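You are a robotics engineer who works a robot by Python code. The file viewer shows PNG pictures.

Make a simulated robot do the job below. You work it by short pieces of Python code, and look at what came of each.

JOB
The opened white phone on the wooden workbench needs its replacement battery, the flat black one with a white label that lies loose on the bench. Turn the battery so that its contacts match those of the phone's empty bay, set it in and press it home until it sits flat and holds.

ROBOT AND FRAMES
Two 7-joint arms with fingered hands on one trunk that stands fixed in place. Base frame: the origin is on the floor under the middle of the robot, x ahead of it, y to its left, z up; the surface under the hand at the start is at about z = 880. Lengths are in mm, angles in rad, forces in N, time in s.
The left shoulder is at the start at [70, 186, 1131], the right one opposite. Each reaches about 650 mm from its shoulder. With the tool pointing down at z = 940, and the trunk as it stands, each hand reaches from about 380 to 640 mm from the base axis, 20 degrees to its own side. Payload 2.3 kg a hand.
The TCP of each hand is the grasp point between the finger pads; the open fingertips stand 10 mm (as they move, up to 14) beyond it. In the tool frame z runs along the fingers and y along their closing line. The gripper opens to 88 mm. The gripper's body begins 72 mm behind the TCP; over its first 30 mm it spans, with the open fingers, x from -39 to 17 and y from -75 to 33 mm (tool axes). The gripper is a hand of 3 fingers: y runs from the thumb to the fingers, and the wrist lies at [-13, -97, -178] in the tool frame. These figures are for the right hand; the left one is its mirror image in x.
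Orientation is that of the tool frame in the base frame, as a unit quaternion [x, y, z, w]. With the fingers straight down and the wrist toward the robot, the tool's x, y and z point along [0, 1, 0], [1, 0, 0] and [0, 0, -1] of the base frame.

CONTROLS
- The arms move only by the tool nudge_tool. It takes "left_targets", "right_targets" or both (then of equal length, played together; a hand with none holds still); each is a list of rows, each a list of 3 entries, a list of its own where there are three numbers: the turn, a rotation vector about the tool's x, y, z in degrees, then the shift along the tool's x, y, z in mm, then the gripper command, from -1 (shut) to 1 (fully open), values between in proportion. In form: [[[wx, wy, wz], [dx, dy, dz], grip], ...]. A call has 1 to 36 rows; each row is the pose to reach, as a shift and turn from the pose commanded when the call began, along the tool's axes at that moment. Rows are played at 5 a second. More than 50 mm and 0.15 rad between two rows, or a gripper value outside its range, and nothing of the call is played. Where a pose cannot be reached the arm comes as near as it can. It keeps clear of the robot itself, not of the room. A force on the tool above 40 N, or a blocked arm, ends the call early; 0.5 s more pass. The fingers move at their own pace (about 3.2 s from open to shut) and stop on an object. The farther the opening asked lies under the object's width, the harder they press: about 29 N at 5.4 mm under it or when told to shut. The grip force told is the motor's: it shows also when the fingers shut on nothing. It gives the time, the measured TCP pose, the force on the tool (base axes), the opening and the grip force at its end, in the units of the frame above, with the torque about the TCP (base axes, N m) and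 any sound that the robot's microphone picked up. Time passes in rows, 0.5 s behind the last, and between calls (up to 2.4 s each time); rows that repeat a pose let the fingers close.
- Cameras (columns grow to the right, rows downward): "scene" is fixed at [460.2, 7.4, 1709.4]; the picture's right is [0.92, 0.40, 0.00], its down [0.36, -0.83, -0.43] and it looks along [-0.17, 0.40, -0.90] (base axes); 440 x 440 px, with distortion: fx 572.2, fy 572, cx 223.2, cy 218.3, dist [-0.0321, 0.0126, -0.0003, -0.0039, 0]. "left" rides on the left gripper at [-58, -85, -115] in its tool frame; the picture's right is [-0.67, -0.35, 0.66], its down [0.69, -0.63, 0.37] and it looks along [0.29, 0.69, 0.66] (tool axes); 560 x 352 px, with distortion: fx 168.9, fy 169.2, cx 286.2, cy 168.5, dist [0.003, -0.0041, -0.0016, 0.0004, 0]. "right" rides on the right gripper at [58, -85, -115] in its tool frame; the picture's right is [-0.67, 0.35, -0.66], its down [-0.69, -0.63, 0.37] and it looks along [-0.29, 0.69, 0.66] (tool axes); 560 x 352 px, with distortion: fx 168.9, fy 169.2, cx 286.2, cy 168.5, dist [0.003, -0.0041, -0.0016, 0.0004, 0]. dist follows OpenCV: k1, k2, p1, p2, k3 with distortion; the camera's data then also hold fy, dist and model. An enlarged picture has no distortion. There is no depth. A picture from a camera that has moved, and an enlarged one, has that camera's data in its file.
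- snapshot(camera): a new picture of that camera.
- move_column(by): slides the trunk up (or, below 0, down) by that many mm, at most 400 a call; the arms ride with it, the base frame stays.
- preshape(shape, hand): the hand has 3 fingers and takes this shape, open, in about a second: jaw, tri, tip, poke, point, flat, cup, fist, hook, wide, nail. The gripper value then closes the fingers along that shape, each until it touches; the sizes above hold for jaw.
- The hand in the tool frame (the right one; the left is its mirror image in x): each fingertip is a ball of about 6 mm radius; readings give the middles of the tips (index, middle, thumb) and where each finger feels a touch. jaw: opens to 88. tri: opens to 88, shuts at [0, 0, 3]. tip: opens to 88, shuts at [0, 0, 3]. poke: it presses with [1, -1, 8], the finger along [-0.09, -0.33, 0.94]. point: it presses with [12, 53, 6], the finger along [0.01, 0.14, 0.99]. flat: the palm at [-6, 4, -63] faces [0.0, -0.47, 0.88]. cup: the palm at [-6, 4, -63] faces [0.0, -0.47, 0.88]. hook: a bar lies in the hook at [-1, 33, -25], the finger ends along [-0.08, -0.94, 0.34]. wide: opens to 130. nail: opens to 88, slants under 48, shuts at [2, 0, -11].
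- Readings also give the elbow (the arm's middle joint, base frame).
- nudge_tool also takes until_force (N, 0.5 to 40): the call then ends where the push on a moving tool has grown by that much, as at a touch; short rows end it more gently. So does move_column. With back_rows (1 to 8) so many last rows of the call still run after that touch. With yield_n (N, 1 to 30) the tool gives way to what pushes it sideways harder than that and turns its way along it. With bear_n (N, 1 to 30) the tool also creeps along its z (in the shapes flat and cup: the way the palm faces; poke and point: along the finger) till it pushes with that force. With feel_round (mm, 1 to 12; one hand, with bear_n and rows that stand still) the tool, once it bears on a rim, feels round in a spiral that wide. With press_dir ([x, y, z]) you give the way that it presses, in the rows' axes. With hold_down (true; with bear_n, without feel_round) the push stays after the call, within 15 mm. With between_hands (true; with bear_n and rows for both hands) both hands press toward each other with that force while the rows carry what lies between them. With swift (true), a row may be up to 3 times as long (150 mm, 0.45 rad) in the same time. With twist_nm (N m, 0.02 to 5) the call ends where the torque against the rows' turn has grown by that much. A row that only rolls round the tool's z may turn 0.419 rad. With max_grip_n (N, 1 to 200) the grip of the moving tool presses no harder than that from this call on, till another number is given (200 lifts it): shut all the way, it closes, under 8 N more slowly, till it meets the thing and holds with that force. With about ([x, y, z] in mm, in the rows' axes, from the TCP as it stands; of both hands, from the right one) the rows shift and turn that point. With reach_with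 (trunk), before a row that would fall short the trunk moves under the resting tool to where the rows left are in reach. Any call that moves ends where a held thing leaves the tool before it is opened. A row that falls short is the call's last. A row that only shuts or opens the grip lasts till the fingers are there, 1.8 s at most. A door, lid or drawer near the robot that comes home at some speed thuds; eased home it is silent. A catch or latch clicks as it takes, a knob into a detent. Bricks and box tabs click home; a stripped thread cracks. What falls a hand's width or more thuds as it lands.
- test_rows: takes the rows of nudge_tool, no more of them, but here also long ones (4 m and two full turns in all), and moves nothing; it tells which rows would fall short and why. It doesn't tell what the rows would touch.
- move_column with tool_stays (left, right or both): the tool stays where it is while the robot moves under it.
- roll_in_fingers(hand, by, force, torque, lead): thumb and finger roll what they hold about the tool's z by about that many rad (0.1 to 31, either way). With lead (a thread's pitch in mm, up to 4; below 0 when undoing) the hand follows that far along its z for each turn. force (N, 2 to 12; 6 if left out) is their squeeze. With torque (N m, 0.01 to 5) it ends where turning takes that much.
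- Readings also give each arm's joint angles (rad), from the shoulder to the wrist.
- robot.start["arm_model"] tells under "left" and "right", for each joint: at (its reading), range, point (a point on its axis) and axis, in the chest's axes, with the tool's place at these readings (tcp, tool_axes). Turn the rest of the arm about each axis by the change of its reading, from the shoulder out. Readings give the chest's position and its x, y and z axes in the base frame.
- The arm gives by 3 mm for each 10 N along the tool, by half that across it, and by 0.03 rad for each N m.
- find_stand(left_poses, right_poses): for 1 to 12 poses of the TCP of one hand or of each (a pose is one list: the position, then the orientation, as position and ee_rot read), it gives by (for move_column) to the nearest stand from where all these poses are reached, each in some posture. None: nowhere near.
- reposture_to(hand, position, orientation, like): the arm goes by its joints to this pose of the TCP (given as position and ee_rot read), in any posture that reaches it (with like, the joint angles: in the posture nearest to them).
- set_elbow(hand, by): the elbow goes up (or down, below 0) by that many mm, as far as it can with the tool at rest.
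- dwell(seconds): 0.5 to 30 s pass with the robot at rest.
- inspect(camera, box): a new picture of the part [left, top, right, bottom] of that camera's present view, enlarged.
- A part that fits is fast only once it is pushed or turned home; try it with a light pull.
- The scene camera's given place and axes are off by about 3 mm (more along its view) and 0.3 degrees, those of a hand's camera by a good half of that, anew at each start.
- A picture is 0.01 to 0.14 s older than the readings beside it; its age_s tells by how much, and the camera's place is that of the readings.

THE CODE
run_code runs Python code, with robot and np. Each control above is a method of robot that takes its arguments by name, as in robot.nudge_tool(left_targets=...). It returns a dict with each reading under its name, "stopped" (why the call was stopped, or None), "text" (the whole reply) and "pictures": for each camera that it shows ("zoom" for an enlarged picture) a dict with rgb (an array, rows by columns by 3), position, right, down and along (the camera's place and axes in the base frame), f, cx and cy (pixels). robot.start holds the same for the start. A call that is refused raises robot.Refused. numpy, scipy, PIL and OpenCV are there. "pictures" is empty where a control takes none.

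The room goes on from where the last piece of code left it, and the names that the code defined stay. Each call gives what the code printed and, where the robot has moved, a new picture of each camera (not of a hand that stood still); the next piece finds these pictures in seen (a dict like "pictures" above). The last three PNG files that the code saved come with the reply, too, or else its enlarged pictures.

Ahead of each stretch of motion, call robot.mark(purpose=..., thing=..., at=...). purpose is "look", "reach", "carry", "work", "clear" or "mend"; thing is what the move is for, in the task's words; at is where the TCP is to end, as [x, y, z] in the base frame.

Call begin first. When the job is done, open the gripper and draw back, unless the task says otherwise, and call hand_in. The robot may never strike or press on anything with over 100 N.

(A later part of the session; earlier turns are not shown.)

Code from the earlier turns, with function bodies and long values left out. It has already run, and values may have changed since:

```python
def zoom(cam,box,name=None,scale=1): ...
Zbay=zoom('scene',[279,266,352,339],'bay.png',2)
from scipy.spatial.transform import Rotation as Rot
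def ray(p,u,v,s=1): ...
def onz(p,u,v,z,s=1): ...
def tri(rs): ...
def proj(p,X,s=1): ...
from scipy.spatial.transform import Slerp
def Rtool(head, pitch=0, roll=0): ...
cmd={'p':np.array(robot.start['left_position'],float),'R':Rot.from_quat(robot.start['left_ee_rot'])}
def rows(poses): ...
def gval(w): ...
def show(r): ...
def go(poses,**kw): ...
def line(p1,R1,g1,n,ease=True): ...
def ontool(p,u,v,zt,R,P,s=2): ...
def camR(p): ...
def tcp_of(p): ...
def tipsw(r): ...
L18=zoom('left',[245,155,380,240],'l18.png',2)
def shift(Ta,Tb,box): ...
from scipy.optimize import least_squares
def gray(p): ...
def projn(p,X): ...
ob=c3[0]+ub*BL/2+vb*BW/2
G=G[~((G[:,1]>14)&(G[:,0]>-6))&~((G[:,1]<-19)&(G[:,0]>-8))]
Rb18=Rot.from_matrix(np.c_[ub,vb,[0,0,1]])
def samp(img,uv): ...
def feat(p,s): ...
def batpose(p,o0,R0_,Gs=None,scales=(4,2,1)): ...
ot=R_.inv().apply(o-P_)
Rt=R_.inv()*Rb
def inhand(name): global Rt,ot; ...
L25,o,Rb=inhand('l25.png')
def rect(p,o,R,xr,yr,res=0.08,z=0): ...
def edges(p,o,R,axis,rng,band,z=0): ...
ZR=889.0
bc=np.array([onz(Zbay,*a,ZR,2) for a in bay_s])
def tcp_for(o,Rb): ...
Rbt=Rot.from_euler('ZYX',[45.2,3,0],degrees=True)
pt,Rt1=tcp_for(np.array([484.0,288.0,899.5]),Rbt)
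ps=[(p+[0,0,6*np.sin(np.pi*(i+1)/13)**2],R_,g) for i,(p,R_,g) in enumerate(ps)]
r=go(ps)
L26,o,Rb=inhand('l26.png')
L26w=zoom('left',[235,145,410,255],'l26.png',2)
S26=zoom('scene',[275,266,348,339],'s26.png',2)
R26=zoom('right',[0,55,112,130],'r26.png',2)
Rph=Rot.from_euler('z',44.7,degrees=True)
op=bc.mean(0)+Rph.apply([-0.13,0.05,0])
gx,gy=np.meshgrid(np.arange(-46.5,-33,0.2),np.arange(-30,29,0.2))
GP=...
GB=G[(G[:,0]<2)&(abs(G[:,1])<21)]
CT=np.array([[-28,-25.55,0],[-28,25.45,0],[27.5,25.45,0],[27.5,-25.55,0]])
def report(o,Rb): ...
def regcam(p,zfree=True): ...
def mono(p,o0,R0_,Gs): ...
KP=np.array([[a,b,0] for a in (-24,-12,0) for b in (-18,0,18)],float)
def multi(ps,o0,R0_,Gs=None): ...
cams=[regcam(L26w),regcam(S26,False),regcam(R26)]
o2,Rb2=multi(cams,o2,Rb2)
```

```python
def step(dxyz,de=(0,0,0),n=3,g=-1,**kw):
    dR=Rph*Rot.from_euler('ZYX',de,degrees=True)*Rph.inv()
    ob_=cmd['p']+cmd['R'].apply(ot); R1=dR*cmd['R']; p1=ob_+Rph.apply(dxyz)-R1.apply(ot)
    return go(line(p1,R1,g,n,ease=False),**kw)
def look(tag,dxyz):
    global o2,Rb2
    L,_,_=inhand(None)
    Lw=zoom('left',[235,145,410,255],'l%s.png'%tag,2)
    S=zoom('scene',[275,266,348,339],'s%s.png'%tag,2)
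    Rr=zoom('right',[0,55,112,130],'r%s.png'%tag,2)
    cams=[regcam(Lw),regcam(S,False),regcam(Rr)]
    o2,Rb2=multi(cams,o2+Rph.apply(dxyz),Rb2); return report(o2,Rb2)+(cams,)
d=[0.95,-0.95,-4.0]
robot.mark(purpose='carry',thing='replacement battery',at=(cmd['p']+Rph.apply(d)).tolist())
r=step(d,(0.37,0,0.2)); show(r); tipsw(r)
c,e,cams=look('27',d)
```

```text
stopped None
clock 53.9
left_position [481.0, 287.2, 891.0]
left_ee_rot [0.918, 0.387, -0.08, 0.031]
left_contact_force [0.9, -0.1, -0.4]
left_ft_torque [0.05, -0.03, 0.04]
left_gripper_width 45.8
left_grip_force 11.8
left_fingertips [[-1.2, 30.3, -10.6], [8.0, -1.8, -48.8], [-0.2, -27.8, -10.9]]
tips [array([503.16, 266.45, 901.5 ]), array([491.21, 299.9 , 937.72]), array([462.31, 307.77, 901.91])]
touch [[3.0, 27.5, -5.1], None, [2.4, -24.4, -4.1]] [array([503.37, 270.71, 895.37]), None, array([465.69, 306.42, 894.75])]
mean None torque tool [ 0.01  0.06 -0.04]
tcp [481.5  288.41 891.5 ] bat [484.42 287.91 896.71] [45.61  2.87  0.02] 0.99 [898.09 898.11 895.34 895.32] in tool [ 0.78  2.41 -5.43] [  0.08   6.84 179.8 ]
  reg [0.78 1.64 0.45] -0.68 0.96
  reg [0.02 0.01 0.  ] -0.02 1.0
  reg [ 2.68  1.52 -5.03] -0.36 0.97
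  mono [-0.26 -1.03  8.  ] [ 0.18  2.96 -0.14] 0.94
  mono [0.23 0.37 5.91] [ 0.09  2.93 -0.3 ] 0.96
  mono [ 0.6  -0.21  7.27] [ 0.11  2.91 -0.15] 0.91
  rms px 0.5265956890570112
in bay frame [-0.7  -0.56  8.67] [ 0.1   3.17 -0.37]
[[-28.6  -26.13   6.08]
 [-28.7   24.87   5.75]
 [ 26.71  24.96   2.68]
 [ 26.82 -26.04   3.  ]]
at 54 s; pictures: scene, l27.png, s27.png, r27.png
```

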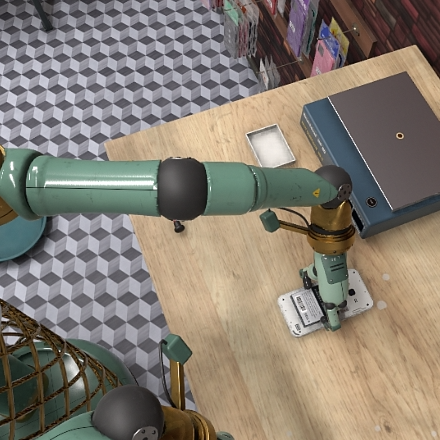

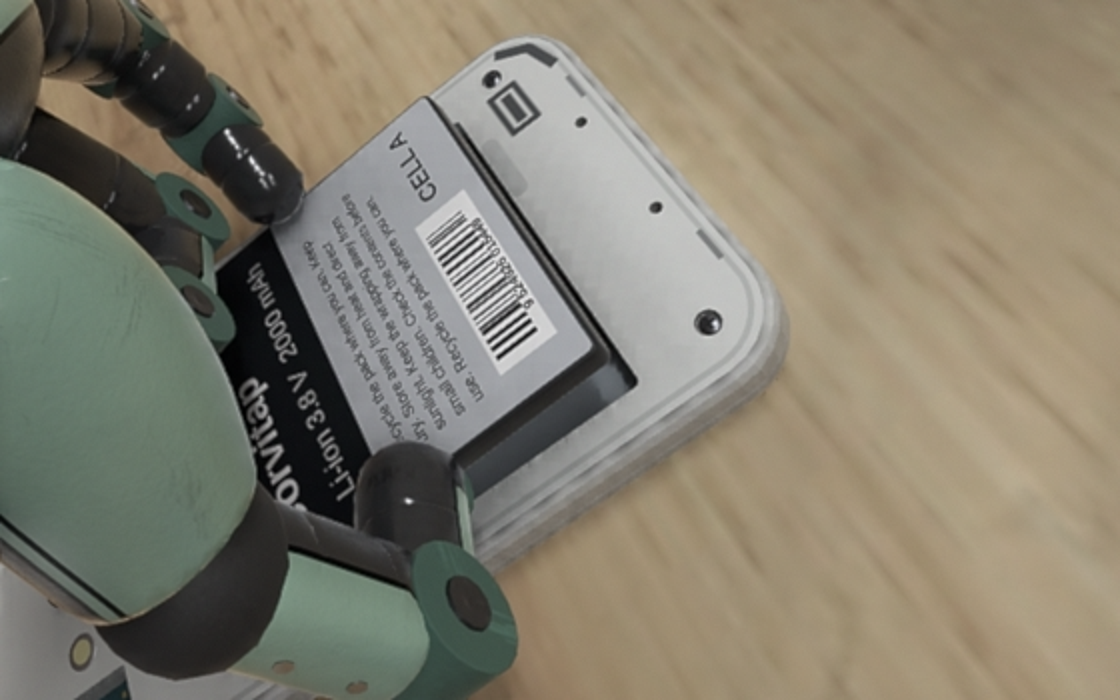

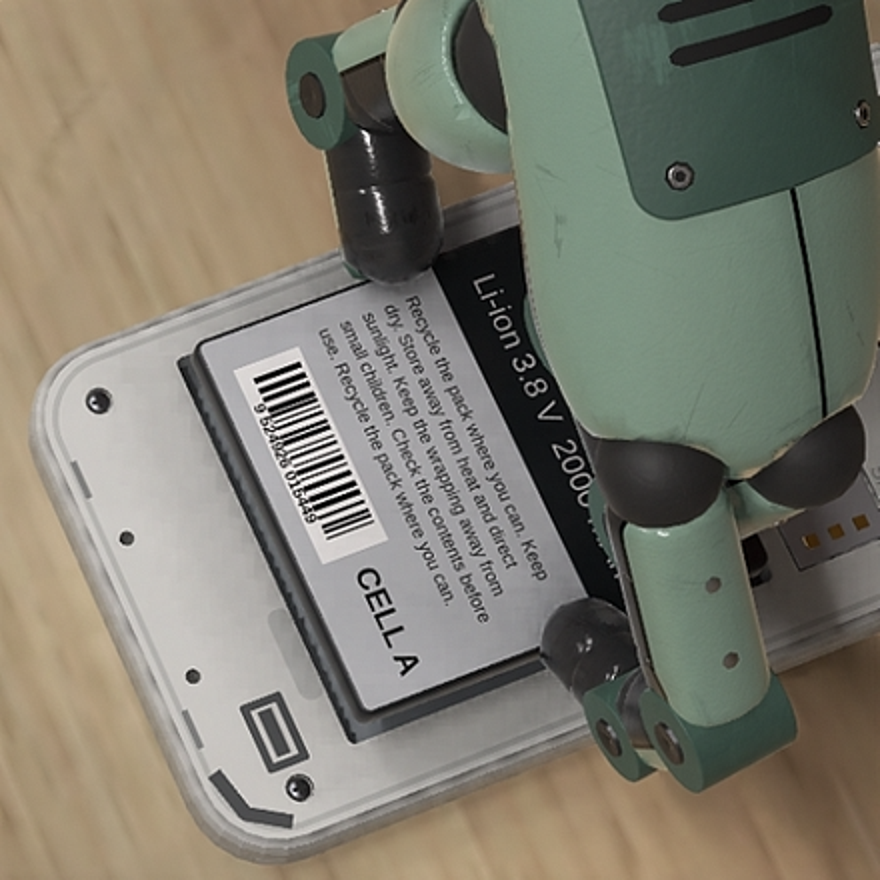

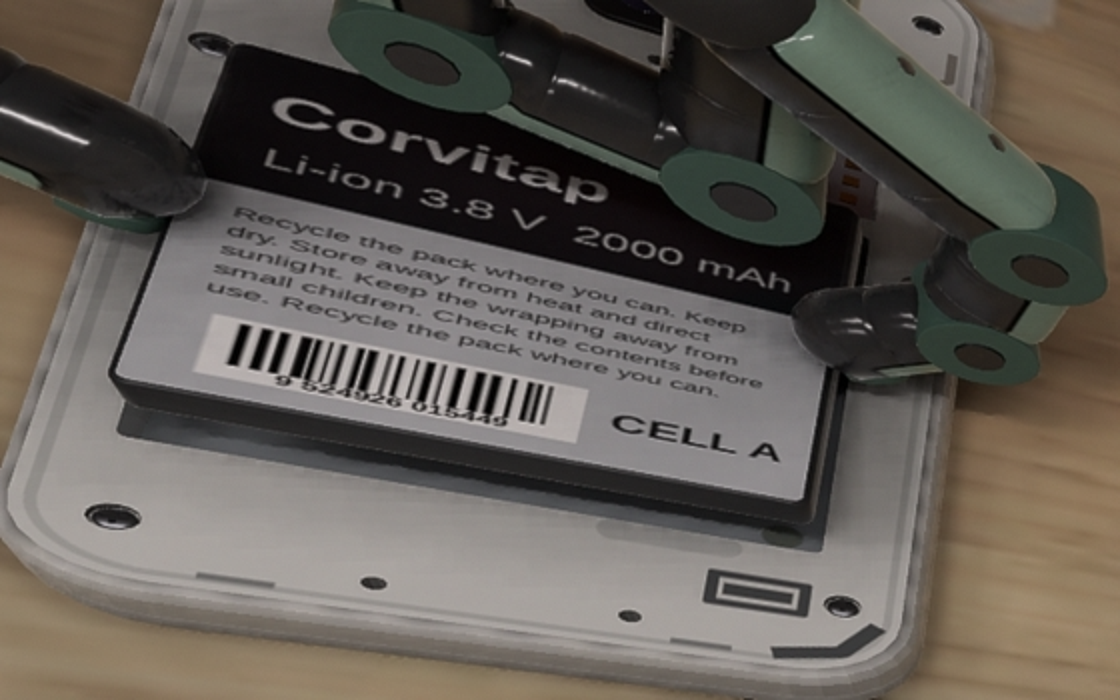

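```python
d=[0.45,0.5,-5.3]
robot.mark(purpose='carry',thing='replacement battery',at=(cmd['p']+Rph.apply(d)).tolist())
r=step(d,(-0.1,0,0.15),n=6,until_force=2.5); show(r); tipsw(r)
c,e,cams=look('28',d)
```

```text
stopped None
clock 55.3
left_position [482.0, 288.2, 884.9]
left_ee_rot [0.918, 0.387, -0.08, 0.031]
left_contact_force [-1.3, 1.1, 0.3]
left_ft_torque [0.0, 0.02, -0.02]
left_gripper_width 45.8
left_grip_force 12.0
left_fingertips [[-1.2, 30.3, -10.6], [8.0, -1.8, -48.8], [-0.2, -27.8, -10.9]]
tips [array([504.16, 267.45, 895.4 ]), array([492.21, 300.9 , 931.62]), array([463.31, 308.77, 895.81])]
touch [[2.8, 26.9, -5.2], None, [2.4, -25.2, -4.0]] [array([503.81, 272.  , 889.41]), None, array([466.11, 307.97, 888.56])]
mean None torque tool [ 0.02 -0.01  0.02]
tcp [481.47 289.72 885.54] bat [484.37 289.21 890.74] [45.55  2.75  0.06] 0.99 [892.04 892.09 889.43 889.38] in tool [ 0.75  2.4  -5.42] [  0.08   6.99 179.8 ]
  reg [0.84 1.39 0.4 ] -0.63 0.97
  reg [0.02 0.01 0.  ] -0.02 1.0
  reg [ 2.63  1.52 -4.97] -0.36 0.97
  mono [ 0.5  -0.29  1.95] [ 0.16  2.84 -0.12] 0.93
  mono [ 0.77  1.08 -0.39] [ 0.07  2.94 -0.25] 0.96
  mono [1.33 0.6  1.31] [ 0.13  2.76 -0.12] 0.91
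  rms px 0.5248132684601208
in bay frame [-0.07  0.21  2.71] [ 0.09  3.04 -0.27]
[[-27.96 -25.35   0.01]
 [-28.05  25.65  -0.23]
 [ 27.37  25.73  -3.17]
 [ 27.47 -25.26  -2.93]]
at 55 s; pictures: scene, left, l28.png, s28.png, r28.png
```

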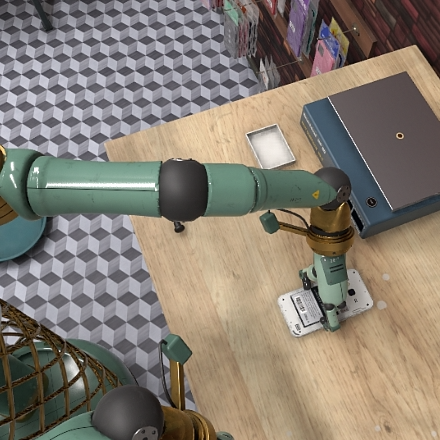

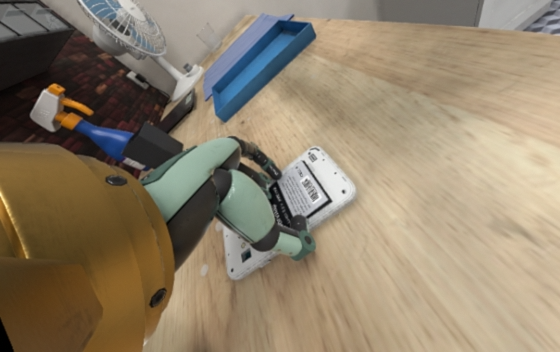

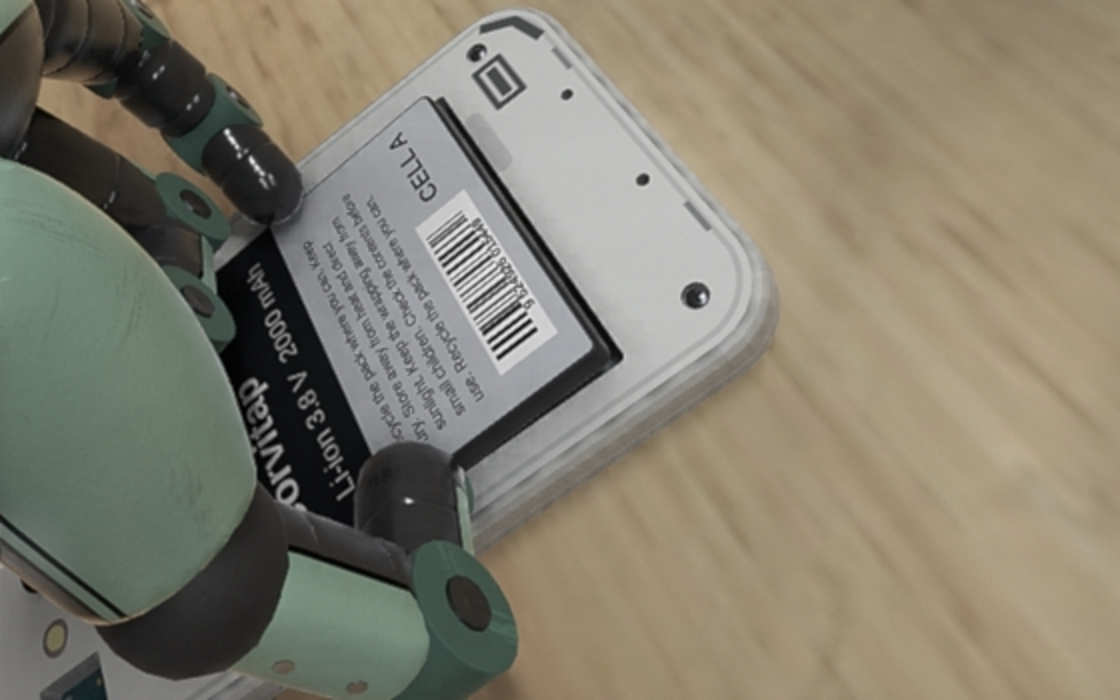

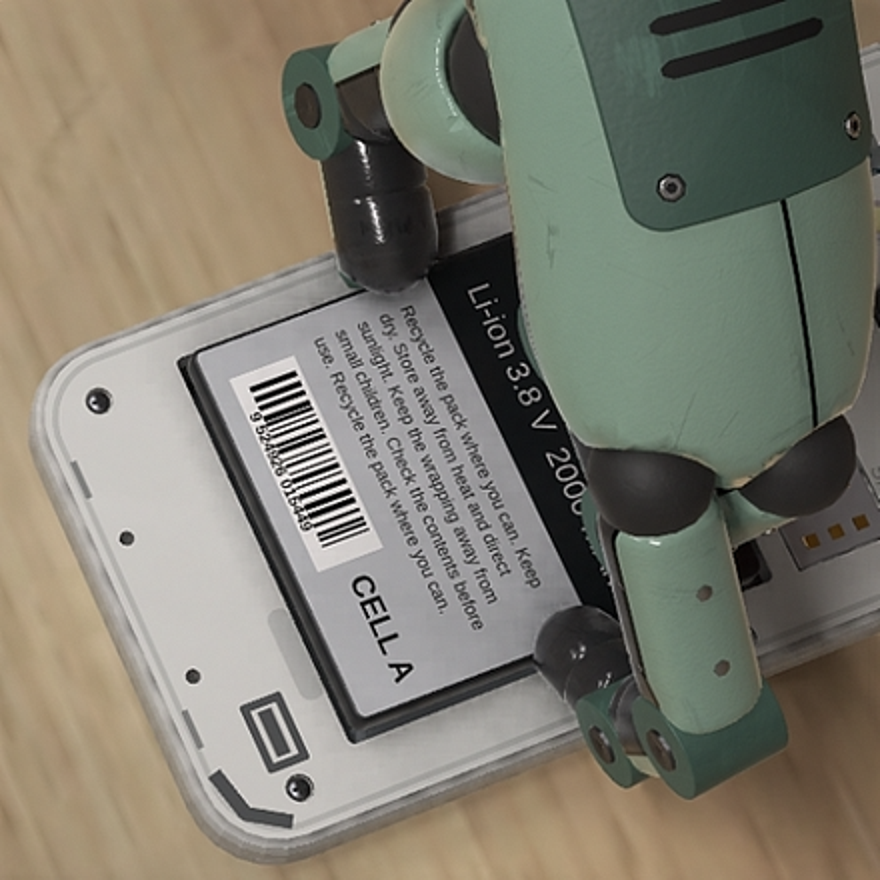

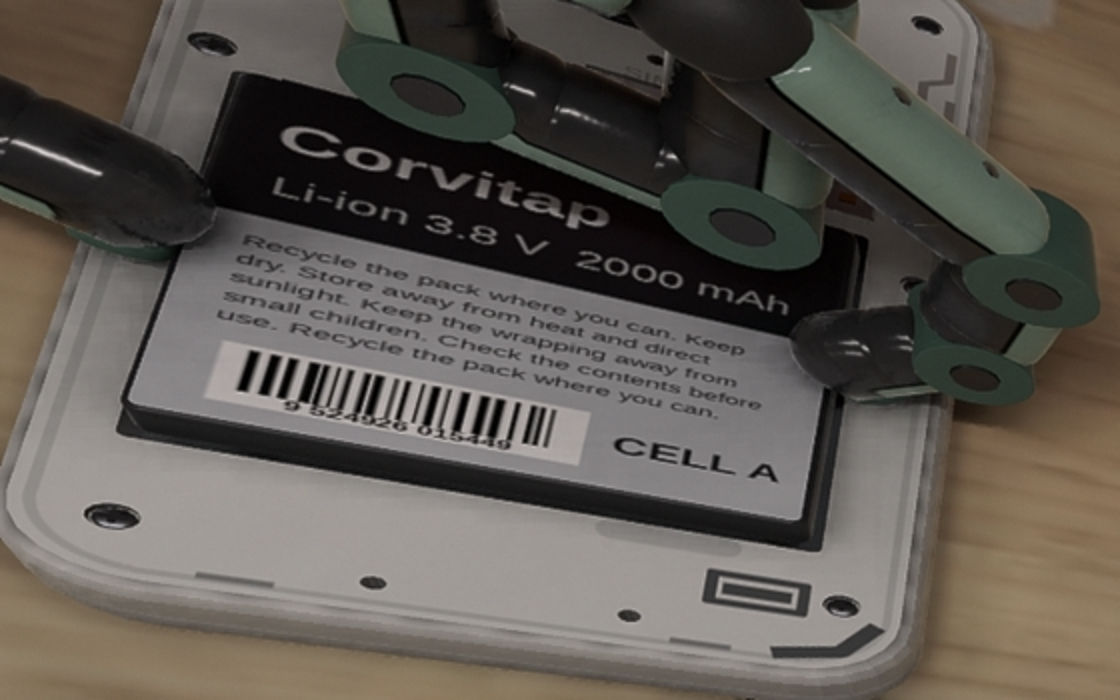

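```python
d=[-0.1,-0.1,-0.7]
robot.mark(purpose='carry',thing='replacement battery',at=(cmd['p']+Rph.apply(d)).tolist())
r=step(d,(0,-2.8,0),n=3); show(r); tipsw(r)
c,e,cams=look('29',d)
ok=abs(c[0])<1.1 and abs(c[1])<0.9 and c[2]<3.3 and abs(e[1])<1.5
print(ok)
if ok:
    p0=cmd['p'].copy(); R1=cmd['R']
    Rpress=Rtool(45.3)
    ptop=np.r_[(op+[-0.8,-1.4,0])[:2],908]
    robot.mark(purpose='clear',thing='replacement battery',at=ptop.tolist())
    sl=Slerp([0,1],Rot.concatenate([R1,Rpress]))
    ps=[(p0+[0,0,0.5],R1,gval(50)),(p0+[0,0,2.5],R1,gval(53)),(p0+[0,0,7],R1,gval(56)),((p0+ptop)/2+[0,0,3],sl(.5),gval(61)),(ptop,Rpress,gval(66))]
    r=go(ps); print(r['text'])
    Lw=zoom('left',[235,145,410,255],'l30.png',2); S=zoom('scene',[275,266,348,339],'s30.png',2); Rr=zoom('right',[0,55,112,130],'r30.png',2)
    cams=[regcam(Lw),regcam(S,False),regcam(Rr)]
    o2,Rb2=multi(cams,o2-[0,0,1],Rb2); report(o2,Rb2)
```

```text
stopped None
clock 56.2
left_position [482.2, 289.4, 884.7]
left_ee_rot [0.92, 0.387, -0.061, 0.019]
left_contact_force [-1.4, -1.2, 0.7]
left_ft_torque [0.0, 0.01, 0.03]
left_gripper_width 45.8
left_grip_force 11.7
left_fingertips [[-1.2, 30.3, -10.6], [8.0, -1.8, -48.8], [-0.2, -27.8, -10.9]]
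tips [array([504.04, 268.21, 894.99]), array([491.22, 300.35, 932.11]), array([463.27, 309.61, 895.88])]
touch [[3.0, 26.7, -4.3], None, [3.0, -23.8, -3.7]] [array([503.77, 273.2 , 888.26]), None, array([467.64, 308.49, 888.28])]
mean None torque tool [ 0.   -0.01 -0.03]
tcp [481.36 288.82 885.23] bat [484.18 288.15 890.49] [45.28  0.27  0.5 ] 0.99 [890.4  890.84 890.58 890.14] in tool [ 0.82  2.42 -5.44] [  0.33   6.96 179.82]
  reg [0.25 2.12 0.32] -0.63 0.97
  reg [ 0.01 -0.32  0.  ] 0.07 1.0
  reg [ 2.66  1.18 -4.89] -0.29 0.97
  mono [-0.3   0.09  1.69] [-0.09  0.37  0.39] 0.94
  mono [ 0.19  1.06 -0.7 ] [-0.14  0.29  0.04] 0.96
  mono [0.51 0.79 0.78] [-0.14  0.26  0.22] 0.91
  rms px 0.2702980140923597
in bay frame [-0.72  0.38  2.11] [-0.13  0.53  0.11]
[[-28.57 -25.05  -1.99]
 [-28.45  25.95  -1.88]
 [ 27.04  25.82  -2.4 ]
 [ 26.93 -25.18  -2.5 ]]
True
clock: 58.3
left_position: [483.4, 287.7, 907.6]
left_ee_rot: [0.923, 0.385, -0.001, 0.001]
left_contact_force: [-0.6, 0.1, -0.7]
left_ft_torque: [-0.03, 0.0, 0.01]
left_gripper_width: 66.2
left_grip_force: 0.1
left_shape: nail
left_fingertips: [[0.2, 37.6, -0.1], [7.8, -3.5, -39.9], [-0.1, -38.5, -0.6]]
left_joint angles: [1.95, 0.169, -0.632, 1.173, -1.742, 1.108, 1.129]
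left_elbow: [284.7, 236.1, 1196.5]
right_position: [467.4, 32.3, 1061.1]
right_ee_rot: [0.707, 0.707, -0.001, 0.0]
right_contact_force: [-0.2, 0.3, 1.3]
right_ft_torque: [0.0, 0.03, -0.02]
right_gripper_width: 87.6
right_grip_force: 0.0
right_shape: jaw
right_fingertips: [[5.5, 48.5, 1.9], [-9.3, 50.4, 3.6], [0.3, -49.7, 1.3]]
right_joint angles: [2.351, -0.066, 0.96, 1.344, 1.88, 1.009, -1.864]
right_elbow: [242.5, -150.2, 1281.6]
left joints allow a turn about the tool's z of: [0.349, -2.618]
trunk travel left (down, up): [-689.0, 151.0]
chest position: [6.4, 3.4, 1131.8]
chest axes: [[1.0, -0.0001, -0.0056], [0.0001, 1.0, -0.0023], [0.0056, 0.0023, 1.0]]
  reg [-50.6   49.33 131.66] -21.45 0.08
  reg [ 11.99 -24.36   0.  ] -2.19 0.24
  reg [-101.78 -120.98  219.03] -22.98 0.07
  mono [-4.72 54.37 74.47] [-10.34  60.45  10.61] 0.02
  mono [-47.97 -41.6  195.11] [ 20.04 -30.65 -64.68] 0.1
  mono [1.88 3.21 1.1 ] [11.71  2.23 31.03] 0.03
Traceback (most recent call last):
  File "code42", line 17, in <module>
    o2,Rb2=multi(cams,o2-[0,0,1],Rb2); report(o2,Rb2)
           ~~~~~^^^^^^^^^^^^^^^^^^^^^
  File "code39", line 35, in multi
    sol=least_squares(res,np.zeros(6)); x=sol.x; print('  rms px',sol.fun.std())
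  File "code39", line 34, in res
    def res(x): return np.concatenate([(projn(p,o0+x[:3]+(R0_*Rot.from_rotvec(x[3:]/30)).apply(KP))-uv).ravel() for p,uv in obs])
                       ~~~~~~~~~~~~~~^^^^^^^^^^^^^^^^^^^^^^^^^^^^^^^^^^^^^^^^^^^^^^^^^^^^^^^^^^^^^^^^^^^^^^^^^^^^^^^^^^^^^^^^^^^^
ValueError: need at least one array to concatenate
at 58 s; pictures: scene, left, l30.png, s30.png, r30.png
```

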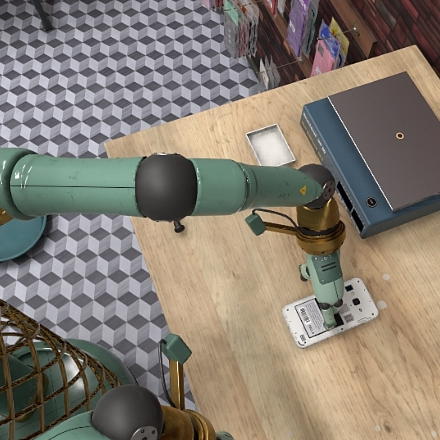

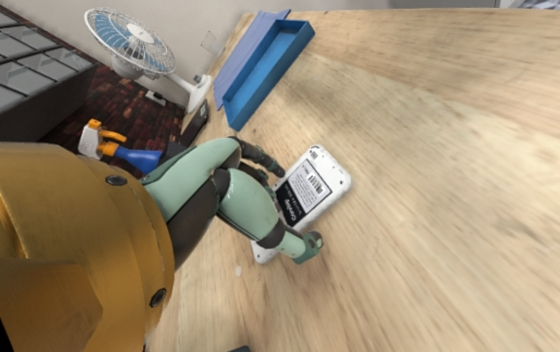

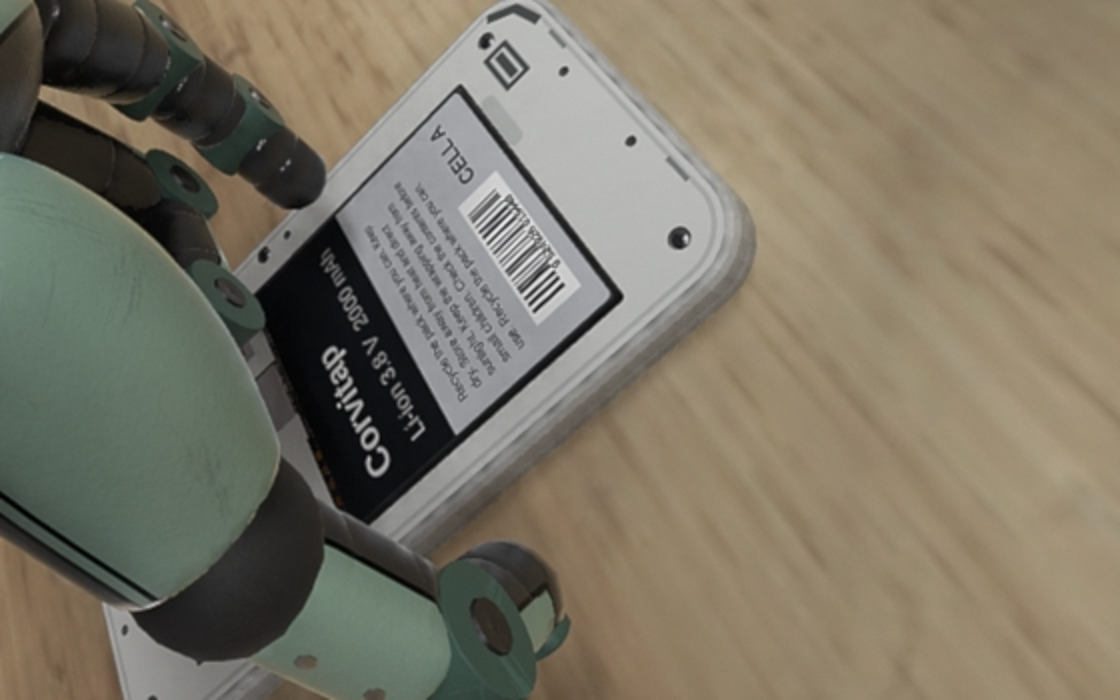

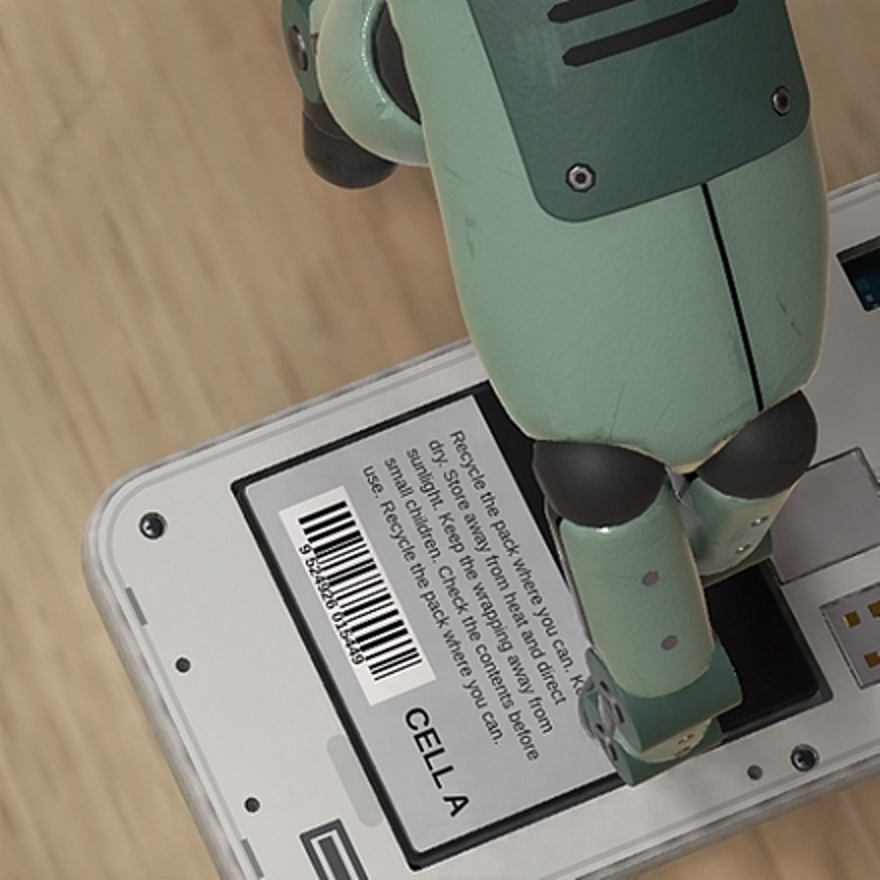

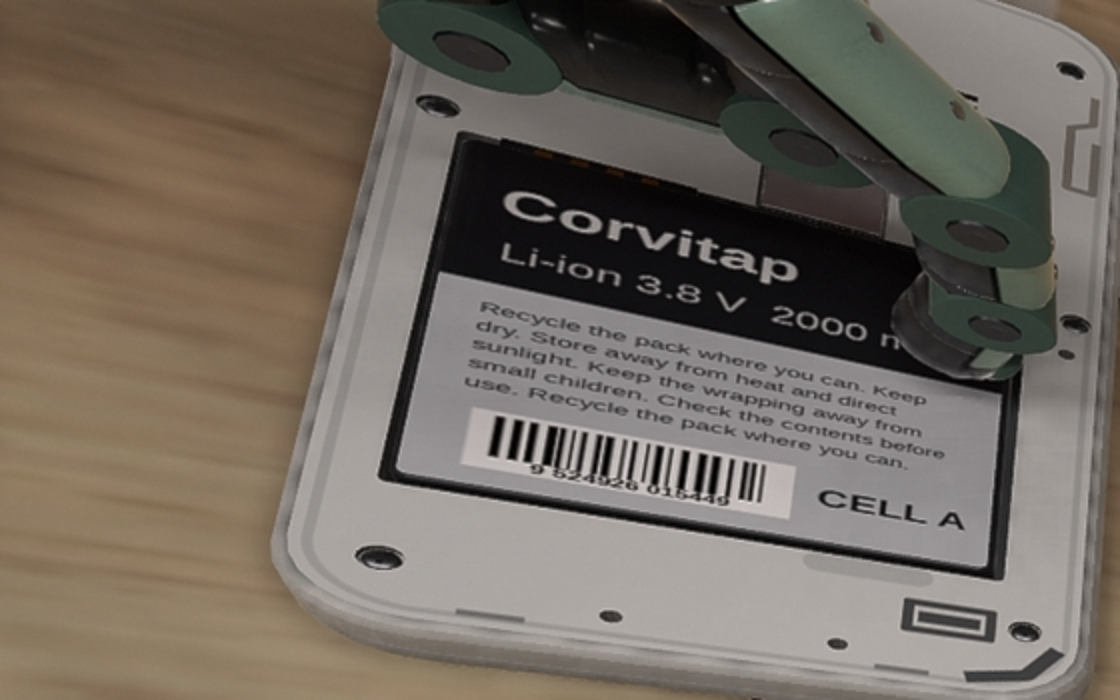

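```python
dP=onz(S,182,665,ZR,2)-onz(S26,127,538,ZR,2); print(dP)
def unshift(p):
    q=dict(p); q['position']=p['position']-dP; return q
def seat(tag,left=True):
    ps=[]
    S=zoom('scene',[279,277,352,350],'s%s.png'%tag,2); Rr=zoom('right',[15,55,127,130],'r%s.png'%tag,2)
    if left: ps.append(regcam(unshift(zoom('left',[235,135,410,245],'l%s.png'%tag,2))))
    ps+= [regcam(unshift(S),False),regcam(unshift(Rr))]
    o,Rb=multi(ps,op.copy(),Rph); return report(o,Rb)
c,e=seat('31')
```

```text
[ 11.87 -12.29   0.  ]
  reg [0.26 2.17 0.82] -1.46 0.94
  reg [-0.24 -0.1   0.  ] -0.74 1.0
  reg [ 3.43  1.44 -5.79] -1.02 0.97
  mono [ 0.06 -0.38 -0.43] [ 0.25  0.27 -0.37] 0.83
  mono [-1.13 -0.25  3.98] [ -5.73 -27.17  24.47] 0.94
  mono [ 0.8   0.76 -0.86] [ 0.33  0.06 -0.11] 0.93
  rms px 0.3460382337124726
in bay frame [-0.52  0.42  0.62] [ 0.27  0.39 -0.31]
[[-28.18 -25.23  -3.35]
 [-28.42  25.77  -3.62]
 [ 27.08  26.03  -4.  ]
 [ 27.31 -24.97  -3.73]]
at 58 s; pictures: s31.png, r31.png, l31.png
```

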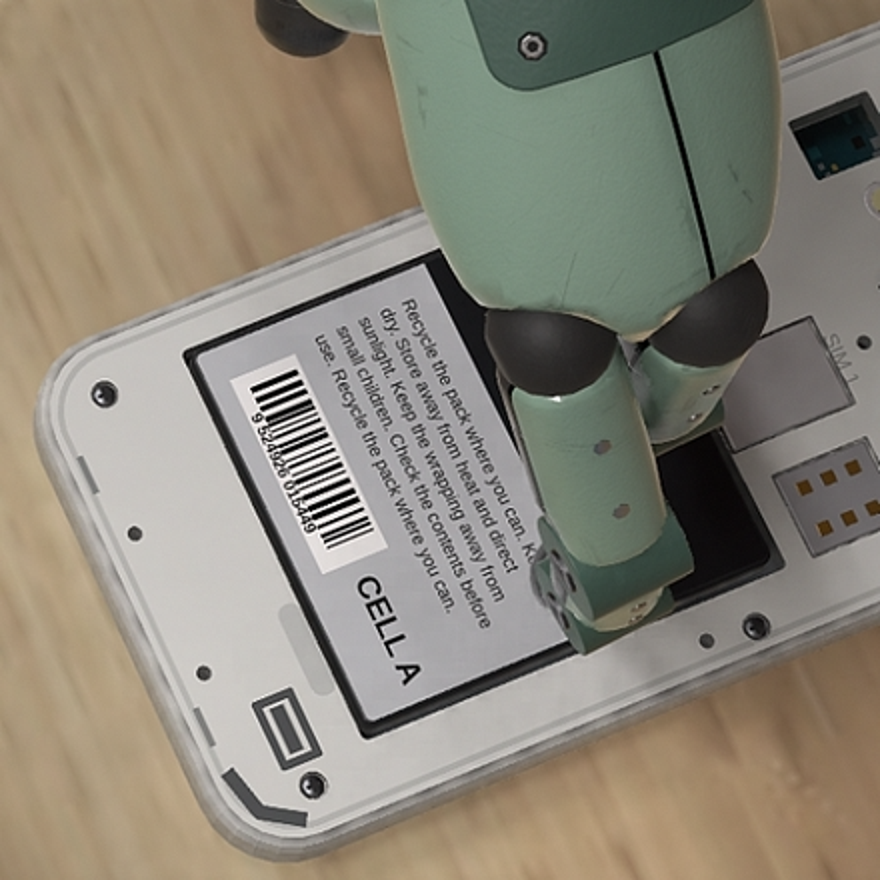

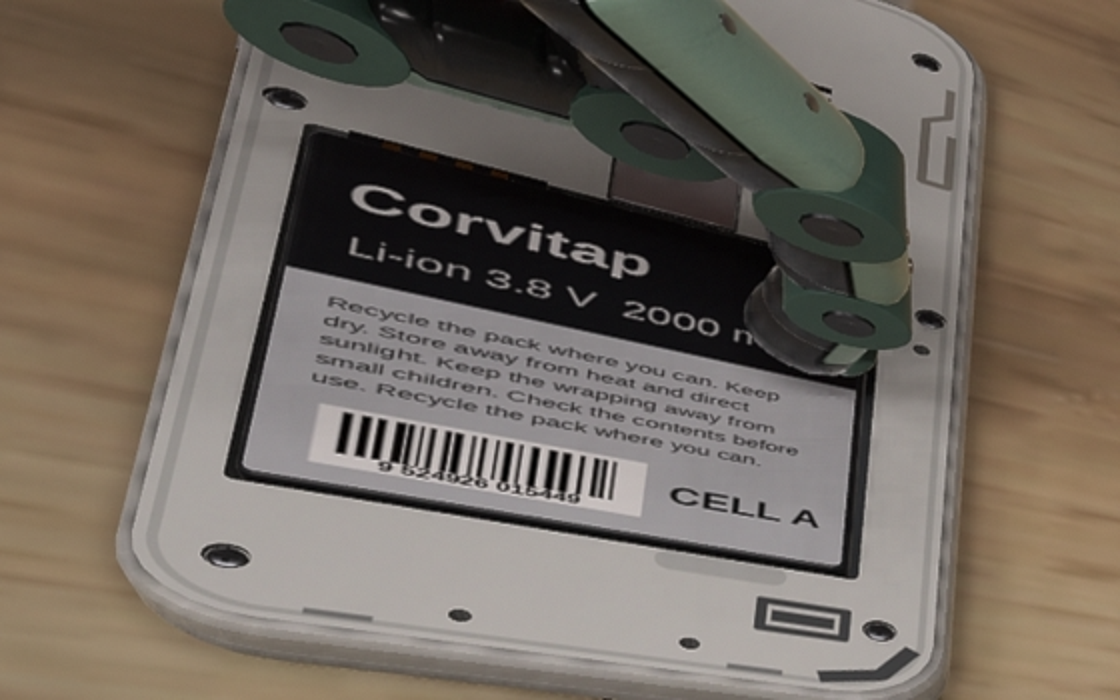

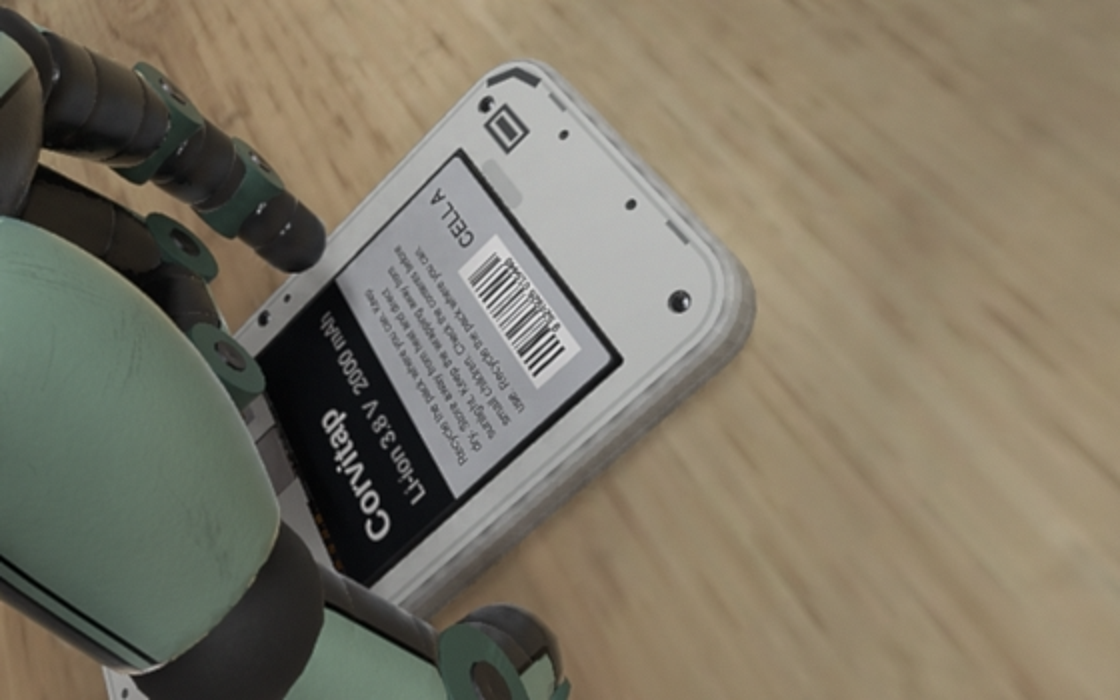

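```python
ctr=np.array([496.3,276.3,889.0])
Rpress=Rtool(45.3); pc=ctr-Rpress.apply([-1,-1,8.5])
robot.mark(purpose='reach',thing='replacement battery',at=(pc+[0,0,2]).tolist())
r=robot.preshape(shape='poke',hand='left'); show(r); cmd['g']=1
p0=cmd['p'].copy()
ps=[(np.r_[(p0+(pc-p0)*s)[:2],z],Rpress,1) for s,z in ((.4,907),(.85,904.5),(1,901.5),(1,pc[2]+2))]
r=go(ps); show(r); tipsw(r)
robot.mark(purpose='work',thing='replacement battery',at=pc.tolist())
r=go([(pc,Rpress,1)]*7,bear_n=14); print(r['text']); tipsw(r)
Lw=zoom('left',[235,145,410,255],'l32.png',2); Rr=zoom('right',[15,55,127,130],'r32.png',2)
```

```text
stopped None
clock 59.9
left_position [483.1, 287.5, 907.6]
left_ee_rot [0.923, 0.385, -0.001, 0.001]
left_contact_force [1.4, 0.3, -0.4]
left_ft_torque [0.01, 0.03, -0.01]
left_gripper_width 0.0
left_grip_force 0.0
left_fingertips [[-0.9, 3.4, 4.4], [8.1, -3.1, -34.3], [-8.6, 1.2, -31.5]]
stopped None
clock 61.8
left_position [496.6, 276.6, 899.9]
left_ee_rot [0.923, 0.385, -0.001, 0.001]
left_contact_force [0.0, -0.1, -0.5]
left_ft_torque [0.05, 0.02, 0.0]
left_gripper_width 0.0
left_grip_force 0.1
left_fingertips [[-1.6, 1.6, 2.7], [7.4, -2.8, -40.6], [-5.9, -2.8, -34.7]]
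tips [array([496.61, 274.33, 897.21]), array([499.86, 283.93, 940.48]), array([490.5 , 274.47, 934.61])]
mean None torque tool [ 0.05  0.02 -0.  ]
clock: 63.6
left_position: [496.7, 276.5, 897.0]
left_ee_rot: [0.923, 0.384, 0.003, 0.004]
left_contact_force: [1.5, -0.9, 15.3]
left_mean force: [2.64, -0.87, 13.6]
left_ft_torque: [-0.13, 0.02, 0.0]
left_gripper_width: 0.0
left_grip_force: 0.1
left_shape: poke
left_fingertips: [[-1.3, -0.4, 3.3], [7.4, -2.8, -40.6], [-4.0, -3.1, -34.4]]
left_touch: [[-3.6, 2.9, 9.2], -, -]
left_joint angles: [1.868, 0.166, -0.611, 1.054, -1.723, 1.093, 1.192]
left_elbow: [290.4, 236.9, 1176.9]
right_position: [465.0, 30.6, 1061.9]
right_ee_rot: [0.707, 0.707, -0.001, 0.0]
right_contact_force: [0.3, 0.1, -0.3]
right_mean force: [-0.1, -0.14, -0.02]
right_ft_torque: [-0.01, 0.0, 0.01]
right_gripper_width: 87.6
right_grip_force: 0.1
right_shape: jaw
right_fingertips: [[5.5, 48.5, 1.9], [-9.3, 50.4, 3.6], [0.3, -49.7, 1.3]]
right_joint angles: [2.344, -0.068, 0.958, 1.335, 1.88, 1.009, -1.869]
right_elbow: [243.1, -151.9, 1280.3]
left joints allow a turn about the tool's z of: [0.349, -2.443]
trunk travel left (down, up): [-689.0, 151.0]
chest position: [4.1, -1.2, 1130.9]
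chest axes: [[1.0, 0.0001, -0.003], [-0.0001, 1.0, 0.0003], [0.003, -0.0003, 1.0]]
heard: snap
tips [array([495.53, 275.84, 893.69]), array([499.58, 283.93, 937.59]), array([491.39, 276.02, 931.36])]
touch [[-3.6, 2.9, 9.2], None, None] [array([496.3 , 271.86, 887.82]), None, None]
mean [2.64, -0.87, 13.6] torque tool [-0.08 -0.11 -0.  ]
at 64 s; pictures: scene, left, l32.png, r32.png
```

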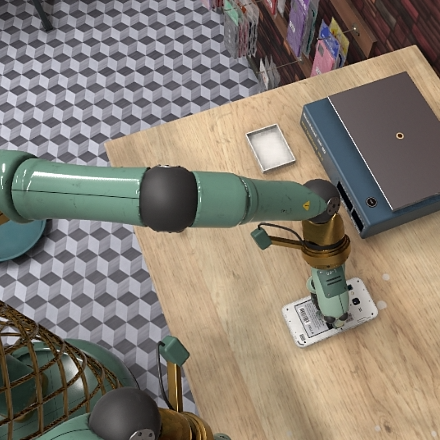

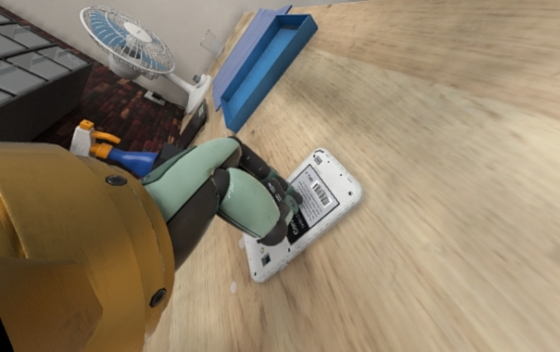

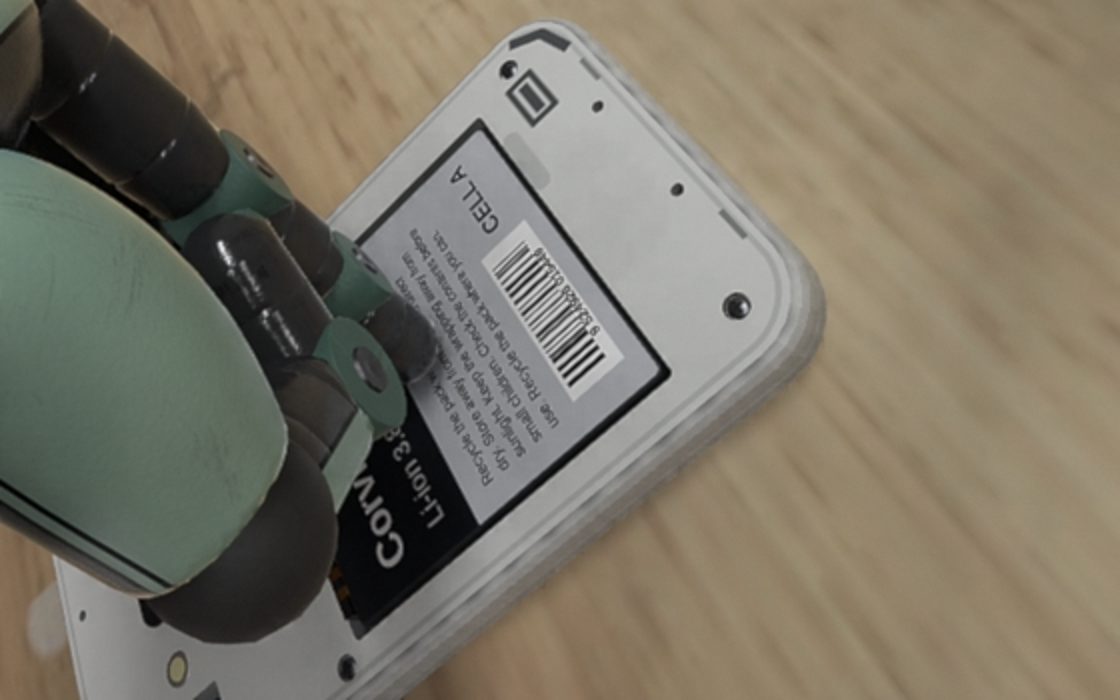

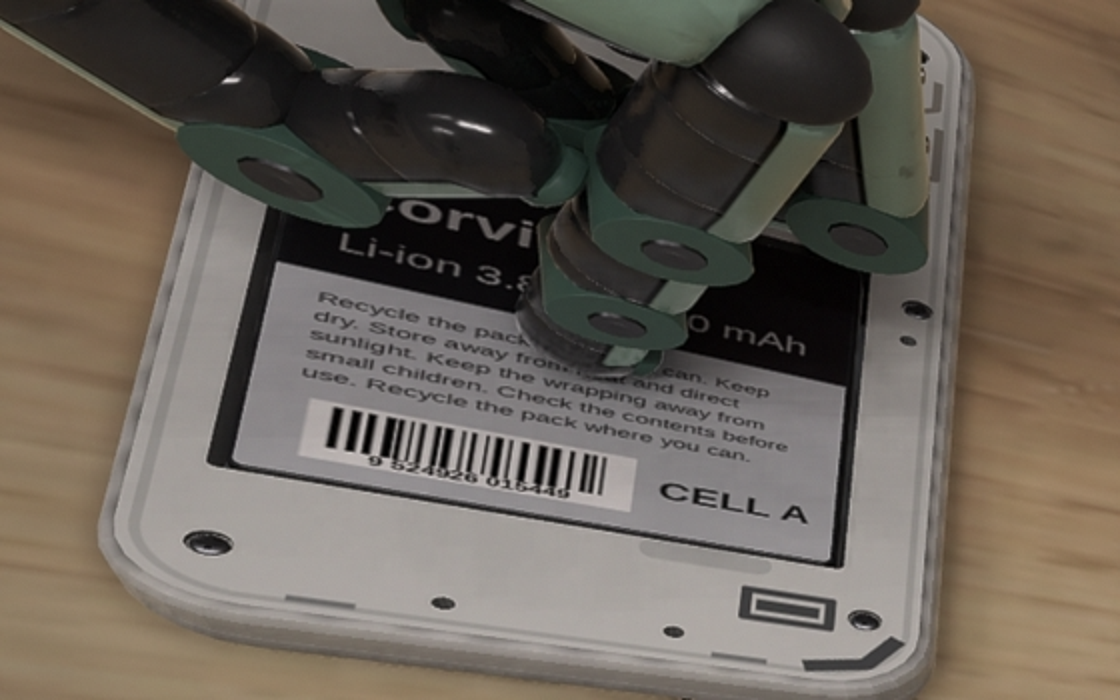

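```python
p0=cmd['p'].copy(); pe=np.array([430,325,1010.])
robot.mark(purpose='clear',thing='replacement battery',at=pe.tolist())
ps=[(p0+[0,0,5],Rpress,1),(p0+[0,0,15],Rpress,1)]+[(np.r_[(p0+(pe-p0)*s)[:2],z],Rtool(45.3+15*s),1) for s,z in ((.05,932),(.2,958),(.45,982),(.72,1000),(.92,1010),(1,1014))]
r=go(ps); print(r['stopped'],[l for l in r['text'].split('\n') if 'heard' in l])
r=robot.preshape(shape='jaw',hand='left'); show(r)
c,e=seat('33',left=False)
F=zoom('scene',[275,255,385,365],'f.png',2)
```

```text
None []
stopped None
clock 66.5
left_position [429.1, 327.9, 1006.1]
left_ee_rot [0.864, 0.504, 0.0, -0.001]
left_contact_force [-0.5, -0.8, -0.4]
left_ft_torque [0.0, 0.01, 0.01]
left_gripper_width 81.6
left_grip_force 0.1
left_fingertips [[-4.0, 49.1, 3.8], [9.3, 45.4, 4.4], [-0.9, -48.0, 2.0]]
  reg [ 0.39 -0.47  0.  ] -0.7 1.0
  reg [ 2.52  0.87 -5.65] -1.01 0.97
  mono [ 0.21  0.6  -2.52] [ 0.25 -0.02 -0.37] 0.96
  mono [ 0.65  0.4  -1.81] [ 0.26 -0.01 -0.23] 0.93
  rms px 0.20077299893740594
in bay frame [-0.54  0.11 -0.53] [ 0.19  0.18 -0.68]
[[-28.22 -25.53  -4.44]
 [-28.39  25.46  -5.04]
 [ 27.11  25.64  -5.21]
 [ 27.28 -25.35  -4.61]]
at 67 s; pictures: scene, left, s33.png, r33.png, f.png
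```

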